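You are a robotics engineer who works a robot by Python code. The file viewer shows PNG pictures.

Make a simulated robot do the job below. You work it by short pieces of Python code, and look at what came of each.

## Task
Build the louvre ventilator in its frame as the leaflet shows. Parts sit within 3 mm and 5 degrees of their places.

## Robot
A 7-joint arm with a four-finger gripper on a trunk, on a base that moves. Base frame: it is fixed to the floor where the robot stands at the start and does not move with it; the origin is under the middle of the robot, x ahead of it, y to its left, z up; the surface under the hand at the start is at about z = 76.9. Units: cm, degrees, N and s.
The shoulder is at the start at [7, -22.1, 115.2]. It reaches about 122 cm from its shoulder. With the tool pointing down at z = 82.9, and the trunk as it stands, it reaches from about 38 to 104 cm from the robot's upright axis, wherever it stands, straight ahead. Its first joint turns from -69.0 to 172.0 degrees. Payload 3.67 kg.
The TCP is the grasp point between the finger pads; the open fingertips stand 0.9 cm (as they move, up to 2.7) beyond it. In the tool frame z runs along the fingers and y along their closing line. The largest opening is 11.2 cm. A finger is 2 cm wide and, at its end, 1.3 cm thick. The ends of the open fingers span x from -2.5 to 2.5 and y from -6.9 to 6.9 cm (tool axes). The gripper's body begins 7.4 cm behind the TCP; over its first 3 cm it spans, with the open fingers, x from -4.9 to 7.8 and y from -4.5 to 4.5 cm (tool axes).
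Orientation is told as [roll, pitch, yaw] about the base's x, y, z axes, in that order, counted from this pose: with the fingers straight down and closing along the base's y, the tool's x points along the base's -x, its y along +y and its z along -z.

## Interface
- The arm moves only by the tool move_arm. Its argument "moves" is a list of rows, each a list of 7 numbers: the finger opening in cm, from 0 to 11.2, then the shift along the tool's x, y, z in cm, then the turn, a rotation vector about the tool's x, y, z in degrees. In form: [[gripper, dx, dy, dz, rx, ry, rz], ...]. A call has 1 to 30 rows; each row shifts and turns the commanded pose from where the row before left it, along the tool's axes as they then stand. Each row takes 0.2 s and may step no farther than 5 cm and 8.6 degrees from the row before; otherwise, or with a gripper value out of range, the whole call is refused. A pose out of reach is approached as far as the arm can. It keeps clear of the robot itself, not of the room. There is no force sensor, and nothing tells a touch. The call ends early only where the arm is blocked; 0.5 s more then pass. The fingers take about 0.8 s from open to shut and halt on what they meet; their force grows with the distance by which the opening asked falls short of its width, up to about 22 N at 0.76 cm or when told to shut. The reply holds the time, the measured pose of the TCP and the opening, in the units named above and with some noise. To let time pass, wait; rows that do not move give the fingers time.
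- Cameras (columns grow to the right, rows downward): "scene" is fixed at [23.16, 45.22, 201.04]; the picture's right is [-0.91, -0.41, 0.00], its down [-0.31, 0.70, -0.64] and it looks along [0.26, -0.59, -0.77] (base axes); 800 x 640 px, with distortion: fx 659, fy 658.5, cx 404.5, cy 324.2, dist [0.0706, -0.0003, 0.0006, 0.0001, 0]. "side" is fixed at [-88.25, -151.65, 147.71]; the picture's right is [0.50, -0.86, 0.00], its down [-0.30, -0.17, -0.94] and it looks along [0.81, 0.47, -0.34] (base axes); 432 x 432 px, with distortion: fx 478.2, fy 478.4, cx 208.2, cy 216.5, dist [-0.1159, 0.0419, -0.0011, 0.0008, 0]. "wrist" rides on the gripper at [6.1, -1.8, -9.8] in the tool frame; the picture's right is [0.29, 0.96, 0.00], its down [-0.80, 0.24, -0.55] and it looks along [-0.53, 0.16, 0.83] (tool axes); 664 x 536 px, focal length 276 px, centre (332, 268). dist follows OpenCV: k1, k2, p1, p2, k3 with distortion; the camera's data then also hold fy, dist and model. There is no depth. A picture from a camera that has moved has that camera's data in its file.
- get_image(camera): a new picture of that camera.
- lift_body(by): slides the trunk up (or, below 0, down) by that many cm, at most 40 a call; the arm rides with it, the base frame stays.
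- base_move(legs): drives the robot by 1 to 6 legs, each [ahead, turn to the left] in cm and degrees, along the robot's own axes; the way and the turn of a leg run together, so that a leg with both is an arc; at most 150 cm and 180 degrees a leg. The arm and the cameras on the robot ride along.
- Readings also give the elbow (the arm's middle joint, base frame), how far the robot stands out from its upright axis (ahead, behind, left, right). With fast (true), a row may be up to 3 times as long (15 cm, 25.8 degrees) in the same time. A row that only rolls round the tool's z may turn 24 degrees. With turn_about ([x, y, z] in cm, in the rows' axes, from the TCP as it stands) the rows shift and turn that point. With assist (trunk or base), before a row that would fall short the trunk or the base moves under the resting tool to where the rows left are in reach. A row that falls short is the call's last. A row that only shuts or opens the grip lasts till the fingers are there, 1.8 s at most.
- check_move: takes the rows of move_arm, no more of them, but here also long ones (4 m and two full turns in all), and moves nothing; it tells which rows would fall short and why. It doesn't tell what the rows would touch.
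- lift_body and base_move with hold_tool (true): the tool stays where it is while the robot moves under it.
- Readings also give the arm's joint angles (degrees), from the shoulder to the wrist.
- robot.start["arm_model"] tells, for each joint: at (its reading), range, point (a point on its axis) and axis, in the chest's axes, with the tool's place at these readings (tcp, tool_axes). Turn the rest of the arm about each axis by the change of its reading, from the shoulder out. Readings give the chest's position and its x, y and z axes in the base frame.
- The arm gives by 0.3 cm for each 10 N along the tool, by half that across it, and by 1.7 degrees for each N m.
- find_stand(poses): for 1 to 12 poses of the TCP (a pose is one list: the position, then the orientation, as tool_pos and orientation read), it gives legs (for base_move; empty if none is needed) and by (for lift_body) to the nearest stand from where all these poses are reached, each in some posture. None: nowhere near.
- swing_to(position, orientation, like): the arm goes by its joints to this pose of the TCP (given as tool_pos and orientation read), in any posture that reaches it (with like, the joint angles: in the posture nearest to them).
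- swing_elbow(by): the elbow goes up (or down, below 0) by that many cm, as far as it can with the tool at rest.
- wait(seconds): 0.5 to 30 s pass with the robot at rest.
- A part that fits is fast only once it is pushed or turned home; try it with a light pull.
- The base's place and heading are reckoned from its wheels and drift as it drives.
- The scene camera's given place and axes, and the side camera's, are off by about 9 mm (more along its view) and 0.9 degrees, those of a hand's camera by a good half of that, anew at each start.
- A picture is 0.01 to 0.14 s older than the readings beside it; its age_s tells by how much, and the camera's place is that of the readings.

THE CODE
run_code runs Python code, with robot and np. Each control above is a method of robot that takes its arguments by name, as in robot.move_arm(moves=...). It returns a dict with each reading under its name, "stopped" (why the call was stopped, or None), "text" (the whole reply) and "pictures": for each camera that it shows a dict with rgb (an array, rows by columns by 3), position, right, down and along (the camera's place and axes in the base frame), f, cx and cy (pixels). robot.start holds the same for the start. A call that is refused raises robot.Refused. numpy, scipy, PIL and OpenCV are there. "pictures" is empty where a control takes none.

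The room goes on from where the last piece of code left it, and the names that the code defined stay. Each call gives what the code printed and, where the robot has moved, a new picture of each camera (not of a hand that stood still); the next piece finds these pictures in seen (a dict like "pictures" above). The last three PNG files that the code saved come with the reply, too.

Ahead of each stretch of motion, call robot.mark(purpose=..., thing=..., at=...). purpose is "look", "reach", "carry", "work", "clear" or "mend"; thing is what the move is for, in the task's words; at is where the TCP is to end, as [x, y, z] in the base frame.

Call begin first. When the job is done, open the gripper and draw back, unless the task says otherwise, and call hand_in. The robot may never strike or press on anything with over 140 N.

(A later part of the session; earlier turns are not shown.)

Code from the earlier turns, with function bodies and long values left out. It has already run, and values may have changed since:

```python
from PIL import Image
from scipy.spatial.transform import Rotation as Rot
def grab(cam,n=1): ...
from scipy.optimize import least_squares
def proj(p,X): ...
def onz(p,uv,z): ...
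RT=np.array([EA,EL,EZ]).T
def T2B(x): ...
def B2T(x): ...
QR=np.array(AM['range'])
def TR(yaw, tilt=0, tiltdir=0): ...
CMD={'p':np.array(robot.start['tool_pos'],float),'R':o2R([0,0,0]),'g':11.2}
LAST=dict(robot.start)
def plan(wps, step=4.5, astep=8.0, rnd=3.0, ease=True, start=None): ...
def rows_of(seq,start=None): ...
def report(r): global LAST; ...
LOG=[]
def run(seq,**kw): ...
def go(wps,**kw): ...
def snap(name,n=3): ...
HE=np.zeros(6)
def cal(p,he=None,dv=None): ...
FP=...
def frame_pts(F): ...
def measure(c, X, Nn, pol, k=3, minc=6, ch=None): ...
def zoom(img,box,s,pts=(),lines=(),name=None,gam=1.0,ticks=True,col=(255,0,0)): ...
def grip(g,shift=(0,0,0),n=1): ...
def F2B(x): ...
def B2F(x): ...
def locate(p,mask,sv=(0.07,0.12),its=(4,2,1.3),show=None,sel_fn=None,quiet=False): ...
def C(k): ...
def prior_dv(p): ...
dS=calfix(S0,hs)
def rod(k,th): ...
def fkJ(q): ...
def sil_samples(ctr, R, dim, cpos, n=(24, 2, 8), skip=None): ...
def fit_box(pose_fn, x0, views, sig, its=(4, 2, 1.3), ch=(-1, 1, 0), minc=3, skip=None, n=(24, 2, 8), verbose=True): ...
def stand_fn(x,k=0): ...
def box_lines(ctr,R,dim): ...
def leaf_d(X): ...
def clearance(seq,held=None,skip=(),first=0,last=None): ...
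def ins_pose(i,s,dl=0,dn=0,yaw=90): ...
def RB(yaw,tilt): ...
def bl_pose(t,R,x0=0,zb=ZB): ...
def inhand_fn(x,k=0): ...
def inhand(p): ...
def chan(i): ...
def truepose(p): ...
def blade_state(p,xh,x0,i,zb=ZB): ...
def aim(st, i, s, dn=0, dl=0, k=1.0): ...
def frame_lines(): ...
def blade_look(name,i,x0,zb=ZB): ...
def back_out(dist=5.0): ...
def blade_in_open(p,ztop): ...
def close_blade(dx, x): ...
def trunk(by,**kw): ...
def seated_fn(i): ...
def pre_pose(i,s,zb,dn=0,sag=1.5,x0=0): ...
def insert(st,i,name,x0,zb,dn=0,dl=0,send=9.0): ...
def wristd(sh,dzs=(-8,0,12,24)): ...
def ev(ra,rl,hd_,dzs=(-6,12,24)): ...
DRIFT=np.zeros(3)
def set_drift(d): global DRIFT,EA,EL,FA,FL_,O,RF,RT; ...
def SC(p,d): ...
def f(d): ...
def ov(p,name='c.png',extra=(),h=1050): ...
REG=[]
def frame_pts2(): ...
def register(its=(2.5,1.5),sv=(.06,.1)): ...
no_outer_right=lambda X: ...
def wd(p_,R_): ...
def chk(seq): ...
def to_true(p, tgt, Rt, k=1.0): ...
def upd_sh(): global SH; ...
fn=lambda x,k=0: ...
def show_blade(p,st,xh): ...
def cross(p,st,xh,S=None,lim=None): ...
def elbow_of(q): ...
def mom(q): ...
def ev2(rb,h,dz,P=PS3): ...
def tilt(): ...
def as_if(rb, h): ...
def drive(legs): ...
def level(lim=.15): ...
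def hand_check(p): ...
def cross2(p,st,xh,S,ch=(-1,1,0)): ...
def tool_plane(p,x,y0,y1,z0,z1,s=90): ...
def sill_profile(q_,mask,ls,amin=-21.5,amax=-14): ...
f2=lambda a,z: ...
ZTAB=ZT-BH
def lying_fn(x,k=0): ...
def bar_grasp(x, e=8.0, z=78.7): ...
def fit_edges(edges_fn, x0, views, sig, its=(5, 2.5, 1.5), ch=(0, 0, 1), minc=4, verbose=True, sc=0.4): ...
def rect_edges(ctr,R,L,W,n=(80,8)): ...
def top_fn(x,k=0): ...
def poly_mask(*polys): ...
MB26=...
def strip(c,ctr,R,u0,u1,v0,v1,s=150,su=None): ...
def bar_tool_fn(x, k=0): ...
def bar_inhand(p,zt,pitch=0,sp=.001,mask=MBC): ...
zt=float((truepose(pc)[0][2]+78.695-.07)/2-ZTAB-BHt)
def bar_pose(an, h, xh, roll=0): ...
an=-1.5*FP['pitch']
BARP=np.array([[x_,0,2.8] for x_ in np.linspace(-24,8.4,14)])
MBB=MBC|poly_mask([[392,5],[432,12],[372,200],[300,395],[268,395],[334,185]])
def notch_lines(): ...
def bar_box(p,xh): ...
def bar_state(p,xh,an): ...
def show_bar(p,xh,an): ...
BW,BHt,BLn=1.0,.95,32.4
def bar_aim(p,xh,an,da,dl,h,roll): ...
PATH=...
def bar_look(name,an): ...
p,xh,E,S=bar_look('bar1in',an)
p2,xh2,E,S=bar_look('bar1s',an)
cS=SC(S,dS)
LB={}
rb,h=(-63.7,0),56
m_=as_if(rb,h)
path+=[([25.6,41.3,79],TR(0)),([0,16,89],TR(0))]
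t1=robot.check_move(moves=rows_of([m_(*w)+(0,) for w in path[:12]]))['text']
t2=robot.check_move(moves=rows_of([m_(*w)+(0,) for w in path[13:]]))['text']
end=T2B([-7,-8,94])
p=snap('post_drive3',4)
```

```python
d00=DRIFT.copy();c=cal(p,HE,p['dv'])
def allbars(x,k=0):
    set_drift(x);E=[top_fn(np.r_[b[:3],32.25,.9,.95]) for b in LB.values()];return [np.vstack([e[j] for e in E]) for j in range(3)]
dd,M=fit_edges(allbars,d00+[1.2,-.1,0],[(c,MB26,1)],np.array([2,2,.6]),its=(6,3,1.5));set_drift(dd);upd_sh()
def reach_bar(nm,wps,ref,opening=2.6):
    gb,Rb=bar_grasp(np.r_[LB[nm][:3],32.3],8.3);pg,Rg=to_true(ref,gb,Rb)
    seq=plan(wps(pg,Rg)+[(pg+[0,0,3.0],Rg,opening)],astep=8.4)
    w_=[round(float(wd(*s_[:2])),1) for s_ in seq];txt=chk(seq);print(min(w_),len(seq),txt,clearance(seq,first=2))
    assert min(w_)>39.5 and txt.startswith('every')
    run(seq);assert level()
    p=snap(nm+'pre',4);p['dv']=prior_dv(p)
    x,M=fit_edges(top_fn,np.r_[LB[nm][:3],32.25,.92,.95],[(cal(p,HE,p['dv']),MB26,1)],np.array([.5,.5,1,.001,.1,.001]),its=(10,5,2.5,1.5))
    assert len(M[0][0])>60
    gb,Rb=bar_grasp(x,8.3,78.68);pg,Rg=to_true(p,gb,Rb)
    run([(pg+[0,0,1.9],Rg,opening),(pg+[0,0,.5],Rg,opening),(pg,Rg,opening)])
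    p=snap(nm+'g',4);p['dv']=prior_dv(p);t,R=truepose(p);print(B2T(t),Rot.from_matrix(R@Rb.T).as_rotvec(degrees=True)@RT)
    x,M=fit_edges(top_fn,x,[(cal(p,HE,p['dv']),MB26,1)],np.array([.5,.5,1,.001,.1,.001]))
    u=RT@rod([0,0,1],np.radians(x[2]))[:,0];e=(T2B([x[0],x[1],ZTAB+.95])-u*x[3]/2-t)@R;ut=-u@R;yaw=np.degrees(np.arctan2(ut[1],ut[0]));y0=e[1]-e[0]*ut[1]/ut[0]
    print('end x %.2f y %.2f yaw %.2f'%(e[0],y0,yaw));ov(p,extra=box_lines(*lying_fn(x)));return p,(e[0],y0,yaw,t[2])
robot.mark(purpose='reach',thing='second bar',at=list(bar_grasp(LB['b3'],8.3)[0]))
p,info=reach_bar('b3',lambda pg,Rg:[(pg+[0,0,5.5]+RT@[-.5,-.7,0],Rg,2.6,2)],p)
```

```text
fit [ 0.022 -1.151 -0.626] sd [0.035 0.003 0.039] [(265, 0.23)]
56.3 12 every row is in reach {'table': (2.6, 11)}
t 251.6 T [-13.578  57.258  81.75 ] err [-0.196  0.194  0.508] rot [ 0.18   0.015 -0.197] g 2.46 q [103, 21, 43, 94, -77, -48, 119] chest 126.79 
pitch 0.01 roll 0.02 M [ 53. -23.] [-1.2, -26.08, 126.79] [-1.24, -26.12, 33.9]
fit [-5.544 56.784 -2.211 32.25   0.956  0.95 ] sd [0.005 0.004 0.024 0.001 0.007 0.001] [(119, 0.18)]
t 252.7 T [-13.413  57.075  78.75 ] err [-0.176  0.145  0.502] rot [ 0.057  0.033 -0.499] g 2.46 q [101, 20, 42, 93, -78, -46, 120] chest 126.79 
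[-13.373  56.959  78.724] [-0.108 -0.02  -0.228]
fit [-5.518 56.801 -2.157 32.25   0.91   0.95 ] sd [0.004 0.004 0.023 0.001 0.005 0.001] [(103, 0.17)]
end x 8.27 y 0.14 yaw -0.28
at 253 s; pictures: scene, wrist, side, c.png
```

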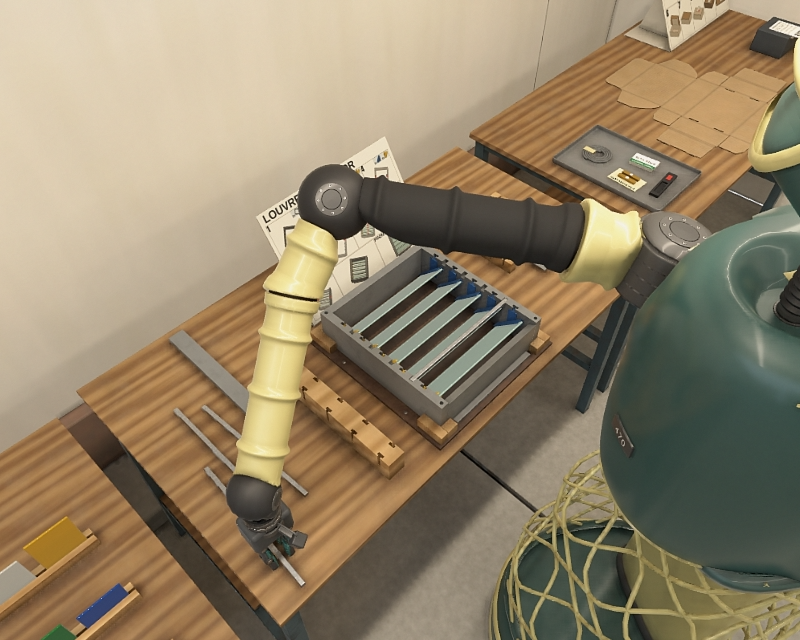

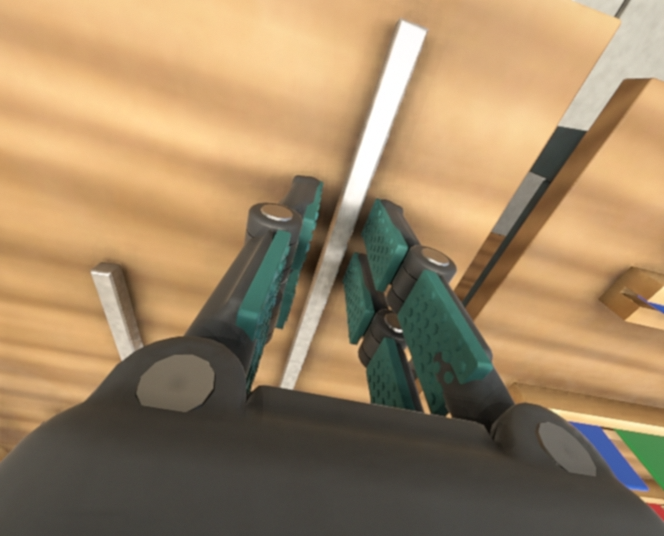

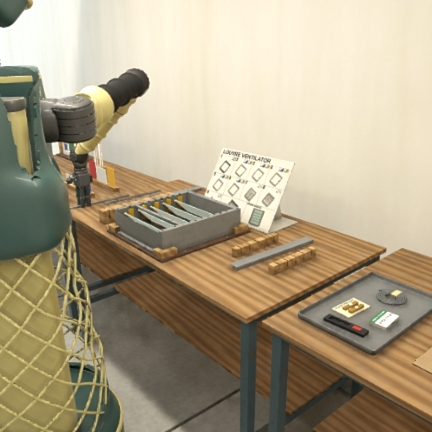

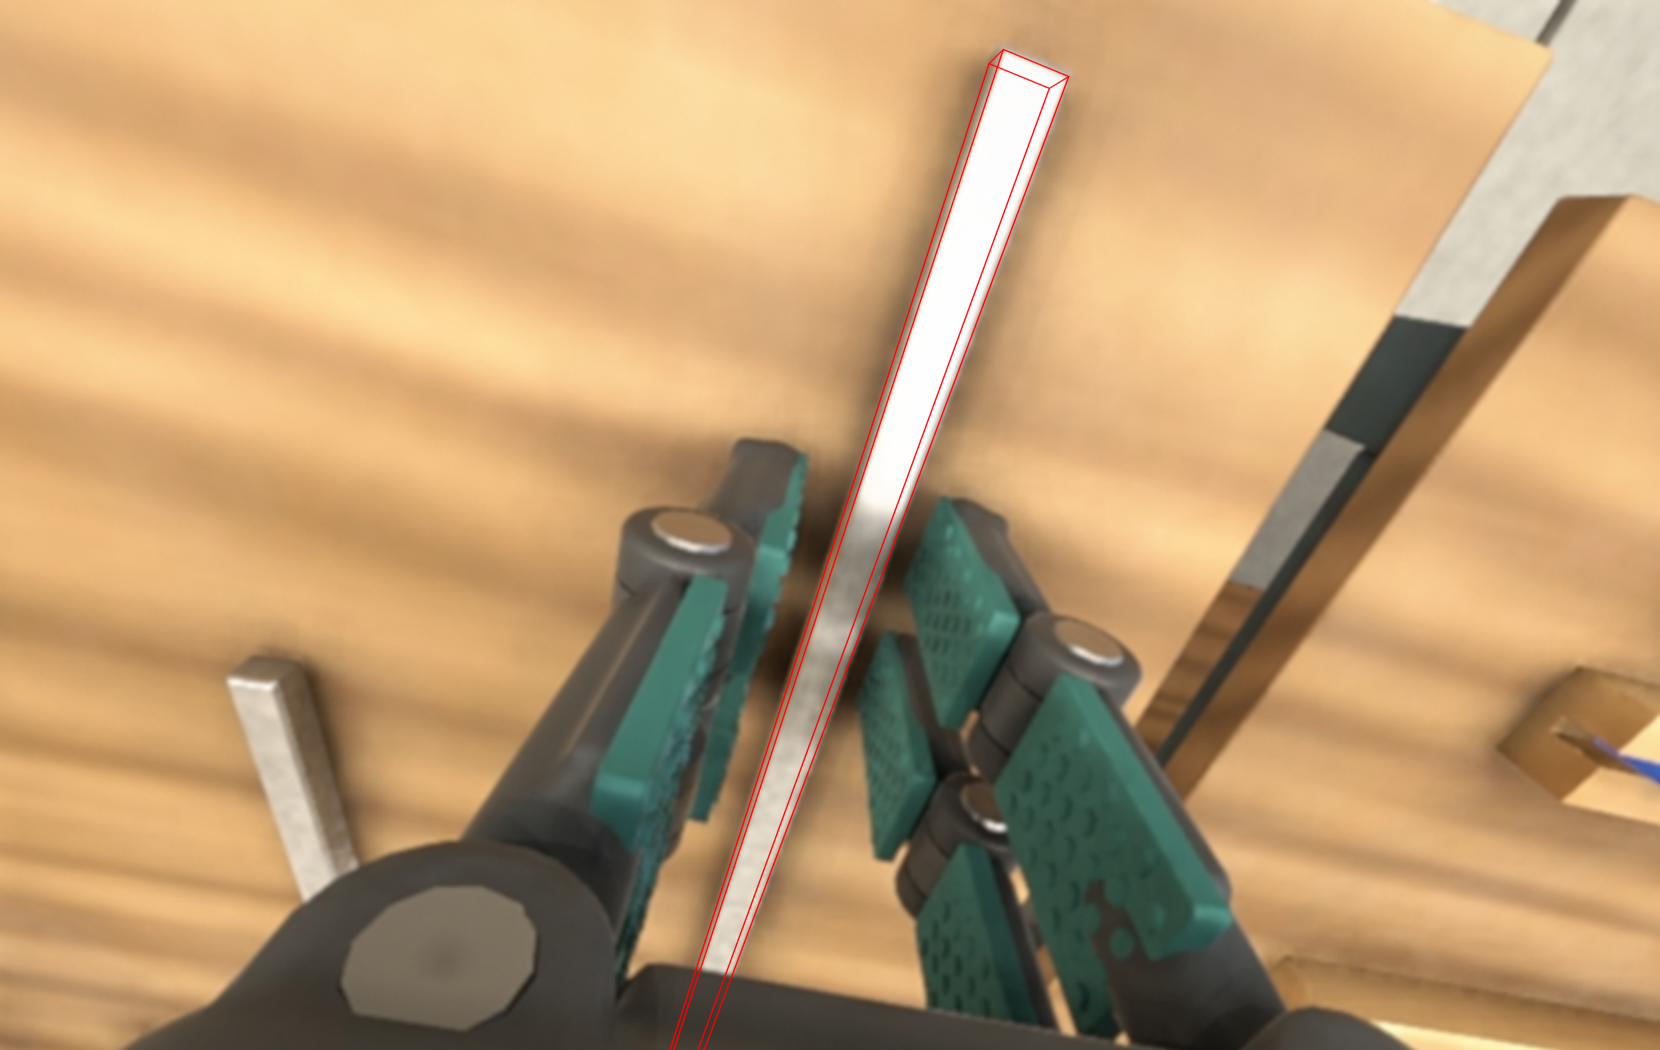

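```python
def sim(seq,L=None,wts=None):
    L=L or LAST;q=np.array(L['joint angles'],float);ch=np.array(L['chest position']);ax=np.array(L['chest axes'])[0];Rc=rod([0,0,1],np.arctan2(ax[1],ax[0]));out=[]
    mid=QR.mean(1);hw=(QR[:,1]-QR[:,0])/2;W=np.diag(wts if wts is not None else np.ones(7))
    for s_ in seq:
        pl=Rc.T@(s_[0]-ch);Rl=Rc.T@s_[1]
        for it in range(8):
            a,b,J=fkJ(q);e=np.r_[pl-a,Rot.from_matrix(Rl@b.T).as_rotvec()*30];Ji=W@J.T@np.linalg.inv(J@W@J.T+1*np.eye(6));u=(q-mid)/hw
            dq=np.degrees(Ji@e+(np.eye(7)-Ji@J)@(-u**9*.02));dq*=min(1,8/max(np.abs(dq).max(),1e-9));q=np.clip(q+dq,QR[:,0],QR[:,1])
        out.append(q.copy())
    return np.array(out)
# test on logged moves
idx={l[0]['t']:k for k,l in enumerate(LOG)}
for t1_,mid_ in ((230.3,[([-10,-22,93.5],RB(60,16))]),(236.7,[([-6.5,-44,91.5],TR(12)),([-7.5,-22,91.5],TR(72))]),(212.1,[([-8,-12,94],RB(90,28)),([10,-34,95],RB(91,6))])):
    k=idx[t1_];sq=plan([(T2B(a),b,0) for a,b in mid_]+[(LOG[k][1]['p'],LOG[k][1]['R'],0)],start=LOG[k-1][1]);print(LOG[k][0]['joint angles'],np.round(sim(sq,LOG[k-1][0])[-1]))
for yaw,l_ in ((-90,7.6),(90,-8.2)):
  for a_ in (-2.7,9.7):
    sq=plan([(CMD['p']+[0,0,6],CMD['R'],0,3),(T2B([-10,42,91]),TR(yaw*.25),0,6),(T2B([a_,l_,91]),TR(yaw),0,1),(T2B([a_,l_,88]),TR(yaw,10,0),0)]);qq=sim(sq);print(yaw,a_,np.round(qq[-1]),np.round(mom(qq[-1])),np.round(elbow_of(qq[-1])))
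```

```text
[133.2, 101.6, 20.9, 131.6, -114.2, -75.9, 71.5] [ 157.   76.  -18.  131. -110.  -50.   82.]
[110.2, 26.9, 46.5, 121.3, -90.9, -52.0, 21.0] [111.  26.  45. 122. -90. -50.  21.]
[119.0, 46.4, 22.9, 77.9, -54.2, -54.4, -60.6] [119.  46.  22.  78. -53. -53. -61.]
-90 -2.7 [ 170.   78.  -29.  139. -119.  -62.  172.] [ 21. -50.] [ 12. -73.   8.]
-90 9.7 [ 170.   76.  -23.  125. -109.  -56.  172.] [ 25. -54.] [ 12. -73.  11.]
90 -2.7 [ 170.   54.  -52.  143. -143.  -30.   41.] [ 18. -51.] [ 14. -66.  28.]
90 9.7 [ 125.  126.   49.  128. -121.  -88.  -27.] [ 10. -55.] [-15. -66. -18.]
at 253 s; pictures: none, as the robot has not moved
```

```python
def swing_model(q,dz):
    q=np.array(q,float);p0_,R0_,_=fkJ(q);z0=elbow_of(q)[2]
    for it in range(400):
        a,b,J=fkJ(q);n=np.linalg.svd(J)[2][-1];g=(elbow_of(q+n*.1)[2]-elbow_of(q)[2])
        if elbow_of(q)[2]-z0>=dz or abs(g)<2e-3: break
        q=q+n*np.sign(g)*1.0;a,b,J=fkJ(q);q=q+np.degrees(np.linalg.pinv(J)@np.r_[p0_-a,Rot.from_matrix(R0_@b.T).as_rotvec()*30])
    return q
print(LAST['elbow'],elbow_of(np.array(LAST['joint angles'])))
def stage(order,yaw):
    W=[];l_=7.6 if yaw<0 else -8.2
    for k,(nm,a_) in enumerate(order):
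        g_,R_=bar_grasp(LB[nm],8.3)
        if k: W+=[(T2B([0,35,91]),TR(yaw*.3),0,6),(g_+[0,0,5],R_,0,2),(g_,R_,0,0)]
        W+=[(g_+[0,0,6],R_,0,3),(T2B([B2T(g_)[0]*.6+a_*.4,40,91]),TR(yaw*.25),0,6),(T2B([a_,l_,91]),TR(yaw),0,1),(T2B([a_,l_,88]),TR(yaw,10*0,0),0,0),(T2B([a_,l_,91]),TR(yaw),0,1)]
    W+=[(T2B([14,35,91]),TR(yaw*.2),0,6),(T2B([18,41.3,80]),TR(0),0,0),(T2B([12,38,91]),TR(0),0,3),(T2B([-8,16,90]),TR(0),0,0)]
    return plan(W)
for dz in (0,6,10,13,16,20):
    q=swing_model(LAST['joint angles'],dz);L=dict(LAST);L['joint angles']=q
    for yaw in (-90,90):
        qq=sim(stage([('b3',-2.7),('b2',3.5),('b1',9.7)],yaw),L);Ms=np.array([mom(x) for x in qq])
        print(dz,round(elbow_of(q)[2],1),yaw,np.round(q).astype(int),'Mx %.0f My %.0f'%(Ms[:,0].max(),Ms[:,1].min()),'margins',np.round(np.minimum(qq-QR[:,0],QR[:,1]-qq).min(0)).astype(int),'min|j6| %.0f'%np.abs(qq[:,5]).min(),'max step %.0f'%np.abs(np.diff(qq,axis=0)).max())
```

```text
[66.57, -26.31, 134.15] [ 56.112 -38.034   7.063]
0 7.1 -90 [101  20  42  93 -78 -46 120] Mx 53 My -54 margins [  0   0 105   6  30   0   0] min|j6| 45 max step 24
0 7.1 90 [101  20  42  93 -78 -46 120] Mx 55 My -55 margins [ 1 36 97  4 53 52 53] min|j6| 1 max step 23
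6 13.1 -90 [108  11  27  93 -61 -34 113] Mx 55 My -47 margins [ 27  27 119   7  87  76  19] min|j6| 0 max step 17
6 13.1 90 [108  11  27  93 -61 -34 113] Mx 55 My -55 margins [ 4 33 99  4 44 79 60] min|j6| 1 max step 12
10 17.1 -90 [113  -3  12  93 -27 -23  90] Mx 55 My -46 margins [ 29  21 119   7 119  81  56] min|j6| 0 max step 7
10 17.1 90 [113  -3  12  93 -27 -23  90] Mx 56 My -51 margins [21  0 96  4 21 62  0] min|j6| 1 max step 19
13 17.5 -90 [114  -6   9  93 -17 -22  82] Mx 55 My -46 margins [ 29  18 118   7 129  83  66] min|j6| 0 max step 7
13 17.5 90 [114  -6   9  93 -17 -22  82] Mx 56 My -51 margins [21  0 97  4 21 62  0] min|j6| 1 max step 21
16 17.5 -90 [114  -6   9  93 -17 -22  82] Mx 55 My -46 margins [ 29  18 118   7 129  83  66] min|j6| 0 max step 7
16 17.5 90 [114  -6   9  93 -17 -22  82] Mx 56 My -51 margins [21  0 97  4 21 62  0] min|j6| 1 max step 21
20 17.5 -90 [114  -6   9  93 -17 -22  82] Mx 55 My -46 margins [ 29  18 118   7 129  83  66] min|j6| 0 max step 7
20 17.5 90 [114  -6   9  93 -17 -22  82] Mx 56 My -51 margins [21  0 97  4 21 62  0] min|j6| 1 max step 21
at 253 s; pictures: none, as the robot has not moved
```

```python
SG=-1
def bar_pose(an,h,xh):
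    Rb_=TR(90*SG+FP['yaw']);R=Rb_@Rot.from_euler('zy',[xh[2],xh[4]],degrees=True).as_matrix().T
    return F2B([an,0,h+BHt])-Rb_@[xh[0]-BLn/2,0,0]-R@[0,xh[1],xh[3]],R
def bar_aim(p,xh,an,da,dl,h,roll):
    c_,R,_=bar_box(p,xh);b=c_+R@[0,0,BHt/2];t,Rt=truepose(p);c0=p['cmd']
    Q_=TR(90*SG+FP['yaw'],roll,FP['yaw'])@R.T
    return c0['p']+(F2B([an+da,dl*SG,h])+Q_@(t-b))-t,Q_@c0['R'],0.
def bar_state(p,xh,an):
    c_,R,_=bar_box(p,xh);E=[B2F(c_+R@[e*BLn/2,0,BHt/2]) for e in (1,-1)]
    print('  near end da %.2f l %.2f under %.2f | far end da %.2f l %.2f under %.2f | roll %.2f'%(E[0][0]-an,E[0][1],E[0][2],E[1][0]-an,E[1][1],E[1][2],np.degrees(R[2,1])));return E
def show_bar(p,xh,an):
    Ls=box_lines(*bar_box(p,xh));c=cal(p,HE,p['dv'])
    a_=zoom(p['rgb'],(350,0,470,100),7,(),[proj(c,l) for l in Ls+notch_lines()],ticks=False);b_=zoom(p['rgb'],(350,0,470,100),7,gam=2.0)
    S=grab('scene',12);cS=SC(S,dS);u=proj(cS,F2B([an,15.5*SG,0]))[0];bx=np.round([u[0]-21,u[1]-17,u[0]+21,u[1]+13])
    Image.fromarray(np.vstack([np.hstack([a_,b_]),np.hstack([zoom(S['rgb'],bx,20,(),[proj(cS,l) for l in Ls+notch_lines()],ticks=False),zoom(S['rgb'],bx,20)])])).save('a.png');return S
def close_bar(nm,info):
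    global zt
    pn=CMD['p']+CMD['R']@[info[0]-8.3,info[1]-.03,max(0,info[3]-78.66)];Rn=CMD['R']@rod([0,0,1],np.radians(info[2]*.7));run([(pn,Rn,1.7),(pn,Rn,0.)])
    pc=snap(nm+'c',4);pc['dv']=prior_dv(pc);zt=float((truepose(pc)[0][2]+78.66)/2-ZTAB-.9);print('zt',zt)
    assert .85<LAST['gripper_width']<1.15
    x=bar_inhand(pc,zt-.05);x[0]+=.08;return pc,x
pc,xh0=close_bar('b3',info)
an=-.5*FP['pitch'];pq,RQ=bar_pose(an,.9,xh0);pq,RQ=to_true(pc,pq,RQ)
robot.mark(purpose='carry',thing='second bar',at=list(pq-[0,0,1.9]))
go([(CMD['p']+[0,0,7],CMD['R'],0)])
r=robot.swing_elbow(by=10);report(r);level()
seq=plan([(T2B([-10,42,91.3]),TR(-22),0,6),(pq+[0,0,1.6]+RT@[0,2,0],RQ,0,2),(pq,RQ,0)])
w_=[round(float(wd(*s_[:2])),1) for s_ in seq];txt=chk(seq);qq=sim(seq);cl=clearance(seq,BARP,last=-2);print(min(w_),len(seq),txt,cl,np.round(qq[-1]),np.round(mom(qq[-1])))
assert min(w_)>39.5 and txt.startswith('every') and mom(qq[-1])[1]>-49 and min(v[0] for v in cl.values())>1.2
run(seq);level()
p=snap('b3p',5);p['dv']=prior_dv(p);ov(p)
```

```text
t 253.3 T [-13.427  57.113  78.8  ] err [-0.223  0.072  0.616] rot [ 0.057  0.033 -0.697] g 1.0 q [101, 20, 42, 92, -78, -46, 120] chest 126.79 
zt 1.9083172248211668
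fit [ 8.253 -0.008 -0.216  1.858 -0.     0.899] sd [0.003 0.003 0.023 0.001 0.001 0.005] [(90, 0.17)]
t 254.3 T [-13.205  57.09   85.61 ] err [-0.     0.049  0.426] rot [ 0.157  0.029 -0.696] g 1.0 q [106, 23, 44, 96, -76, -50, 119] chest 127.15 
t 255.7 T [-13.259  57.176  85.65 ] err [-0.055  0.136  0.466] rot [ 0.153 -0.071 -0.696] g 1.0 q [117, 6, 21, 96, -45, -31, 103] chest 126.94 
pitch 0.01 roll -0.02 M [ 52. -18.] [-1.1, -26.14, 126.94] [-1.24, -26.12, 33.9]
44.5 14 every row is in reach {'frame': (1.9, 11)} [137.  24. -26. 136. -25.   4. 134.] [ 34. -40.]
t 259.0 T [-3.133  7.388 89.42 ] err [-0.562 -0.151  0.352] rot [ 0.172  0.052 -0.586] g 1.0 q [138, 24, -26, 137, -21, 4, 132] chest 126.85 
pitch 0.02 roll 0.03 M [ 33. -40.] [-1.09, -26.15, 126.85] [-1.24, -26.12, 33.9]
at 259 s; pictures: scene, wrist, side, c.png
```

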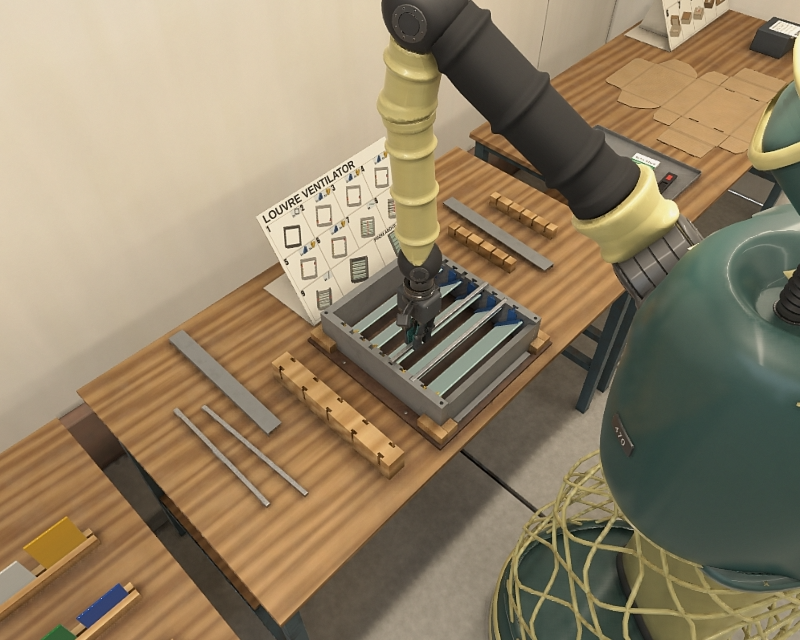

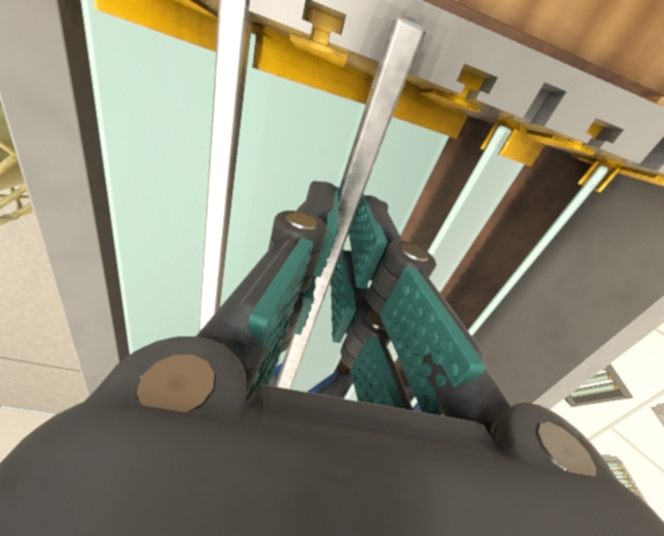

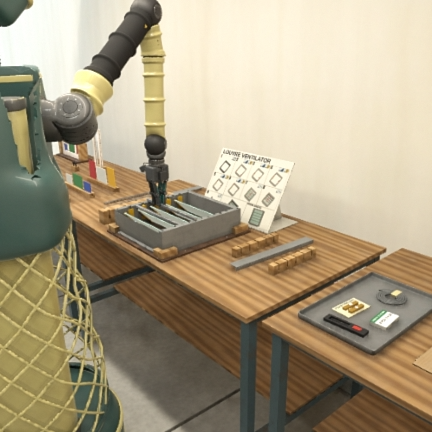

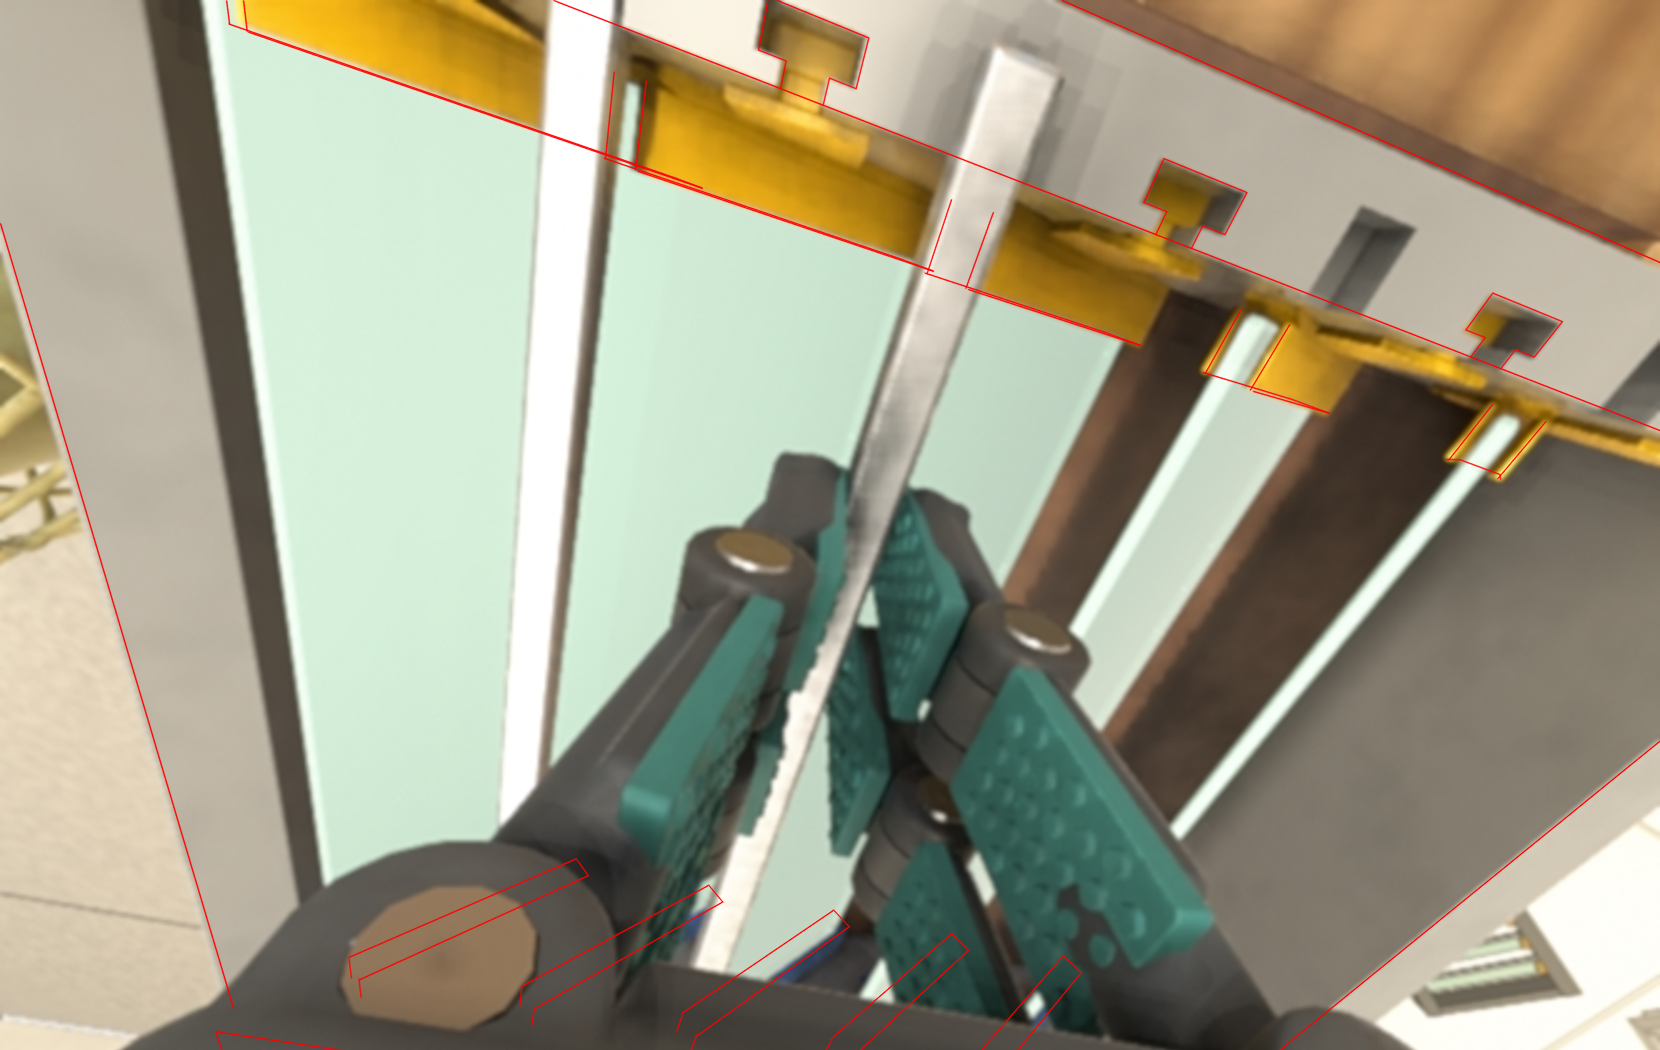

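```python
FILLED=[-1.5*FP['pitch']]
def frame_pts2():
    Xf,Nf,Po=frame_pts(FP);ls=np.linspace(-14,14,30)
    Xf=np.vstack([Xf,np.c_[np.full(30,FP['ra']),ls,np.zeros(30)]]);Nf=np.vstack([Nf,np.tile([1,0,0],(30,1))]);Po=np.r_[Po,np.ones(30)]
    for a in FILLED:
        k=~((np.abs(Xf[:,0]-a)<.95)&(np.abs(Xf[:,1])<16.6));Xf,Nf,Po=Xf[k],Nf[k],Po[k]
        for s_ in (1,-1):
            ls=np.linspace(-12.5,12.5,26);Xf=np.vstack([Xf,np.c_[np.full(26,a+s_*.41),ls,np.full(26,-.03)]]);Nf=np.vstack([Nf,np.tile([-s_,0,0],(26,1))]);Po=np.r_[Po,np.ones(26)]
    return Xf,Nf,Po
def locate2(p,mask,its=(6,3,1.5),sv=(.08,.12),sel_fn=None,quiet=False):
    Xf,Nf,Po=frame_pts2();X=F2B(Xf);Nb=Nf@RT.T;d0=prior_dv(p);dv=d0.copy()
    for kk in its:
        c=cal(p,HE,dv);u=proj(c,X);dep=(X-c['position'])@c['along'];vis=(dep>1)&(u[:,0]>4)&(u[:,0]<659)&(u[:,1]>4)&(u[:,1]<531)
        vis[vis]=~mask[u[vis,1].round().astype(int),u[vis,0].round().astype(int)]
        if sel_fn: vis&=sel_fn(Xf)
        sel=np.where(vis)[0];uv,n,ok=measure(c,X[sel],Nb[sel],Po[sel],kk);sel,uv,n=sel[ok],uv[ok],n[ok];sc=max(.3,kk/5)
        def f(d):
            e=((proj(cal(p,HE,d),X[sel])-uv)*n).sum(1);return np.r_[np.sign(e)*np.sqrt(np.log1p((e/sc)**2))*.8,(d[:3]-d0[:3])/sv[0],(d[3:]-d0[3:])/sv[1]]
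        s=least_squares(f,dv,x_scale=.1);dv=s.x
    e=((proj(cal(p,HE,dv),X[sel])-uv)*n).sum(1);p['dv']=dv;p['used']=uv
    if not quiet: print('locate n',len(sel),'med',np.round(np.median(np.abs(e)),2),'dv-prior',dv-d0,'sd',np.sqrt(np.diag(np.linalg.pinv(s.jac.T@s.jac))))
REG.append((p,MBB,None));register(its=(8,4,2,1.5));locate2(p,MBB)
xh=bar_inhand(p,zt-.05);xh[0]+=.08;print(xh0);E=bar_state(p,xh,an);S=show_bar(p,xh,an)
c=cal(p,HE,p['dv']);zoom(p['rgb'],(0,0,664,420),2.4,p['used'],name='c.png',ticks=False);
```

```text
view 0 116 0.14 [ 0.    -0.    -0.063  0.031 -0.115  0.   ]
drift [-0.079 -1.177 -0.837] sd [0.062 0.06  0.104]
locate n 116 med 0.13 dv-prior [-0.006 -0.002 -0.071  0.07  -0.154 -0.01 ] sd [0.008 0.005 0.012 0.061 0.052 0.025]
fit [ 8.309 -0.051 -0.032  1.858  0.     0.803] sd [0.004 0.003 0.022 0.001 0.001 0.005] [(89, 0.15)]
[ 8.333 -0.008 -0.216  1.858 -0.     0.899]
  near end da -0.36 l 16.13 under 0.56 | far end da -0.28 l -16.27 under 0.45 | roll 0.16
at 259 s; pictures: a.png, c.png
```

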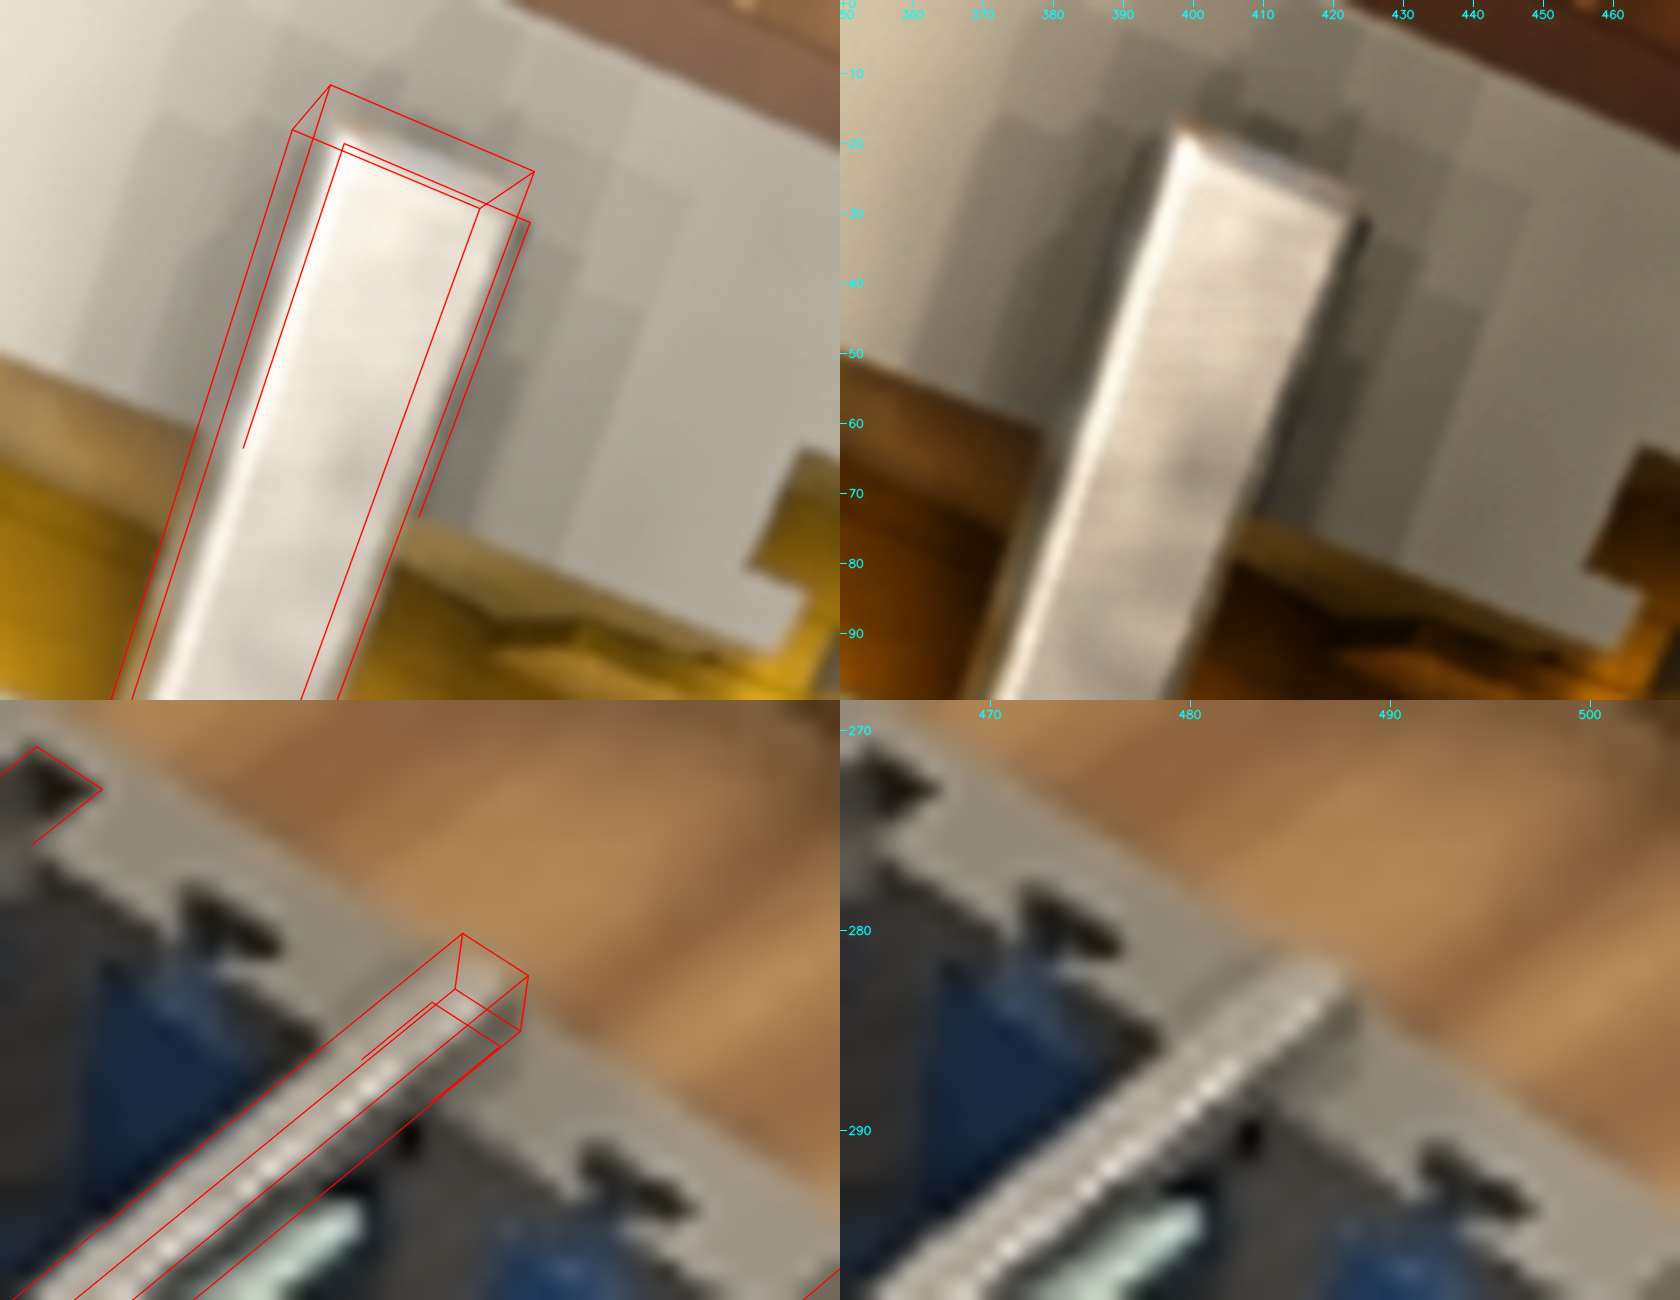

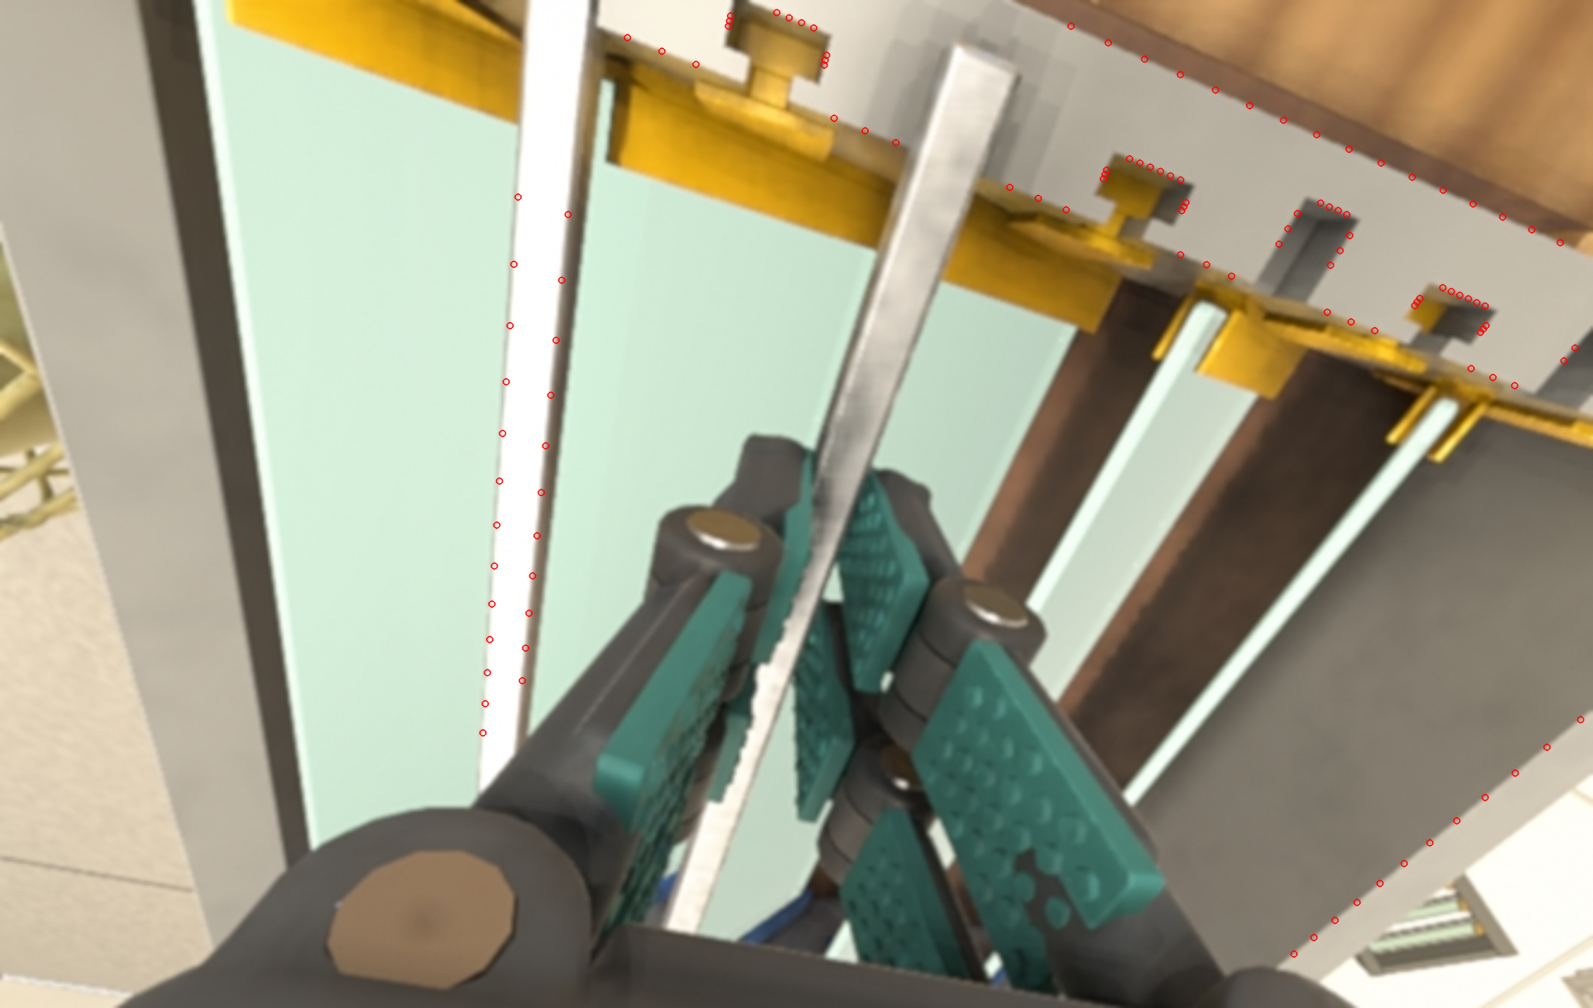

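```python
xh[0]=8.35;xh[1]=-.02;xh[2]=-.07
PATH2=[(.05,.1,.45,5),(.18,.15,.1,10),(.15,.13,-.2,10),(.02,.02,-.25,10),(-.10,-.09,-.32,9),(-.06,-.06,-.55,4),(0,-.02,-.7,0)]
run([bar_aim(p,xh,an,*w) for w in PATH2])
def bar_look(name,an,x):
    p=snap(name,5);x2=bar_inhand(p,zt-.05);locate2(p,MBB);E=bar_state(p,x,an);S=show_bar(p,x,an);return p,x2,E,S
p,x2,E,S=bar_look('b3in',an,xh)
```

```text
t 260.7 T [-2.691  7.534 88.05 ] err [-0.506 -0.16   0.212] rot [ 0.049  0.394 -0.423] g 1.0 q [136, 24, -25, 135, -27, 4, 138] chest 127.0 
fit [ 8.231 -0.05   0.017  1.858 -0.     0.809] sd [0.004 0.003 0.022 0.001 0.001 0.005] [(89, 0.15)]
locate n 96 med 0.22 dv-prior [-0.051  0.001  0.005  0.118 -0.289  0.115] sd [0.011 0.005 0.013 0.099 0.104 0.027]
  near end da -0.00 l 16.27 under -0.65 | far end da 0.11 l -16.13 under -0.65 | roll -0.14
at 261 s; pictures: scene, wrist, side, a.png
```

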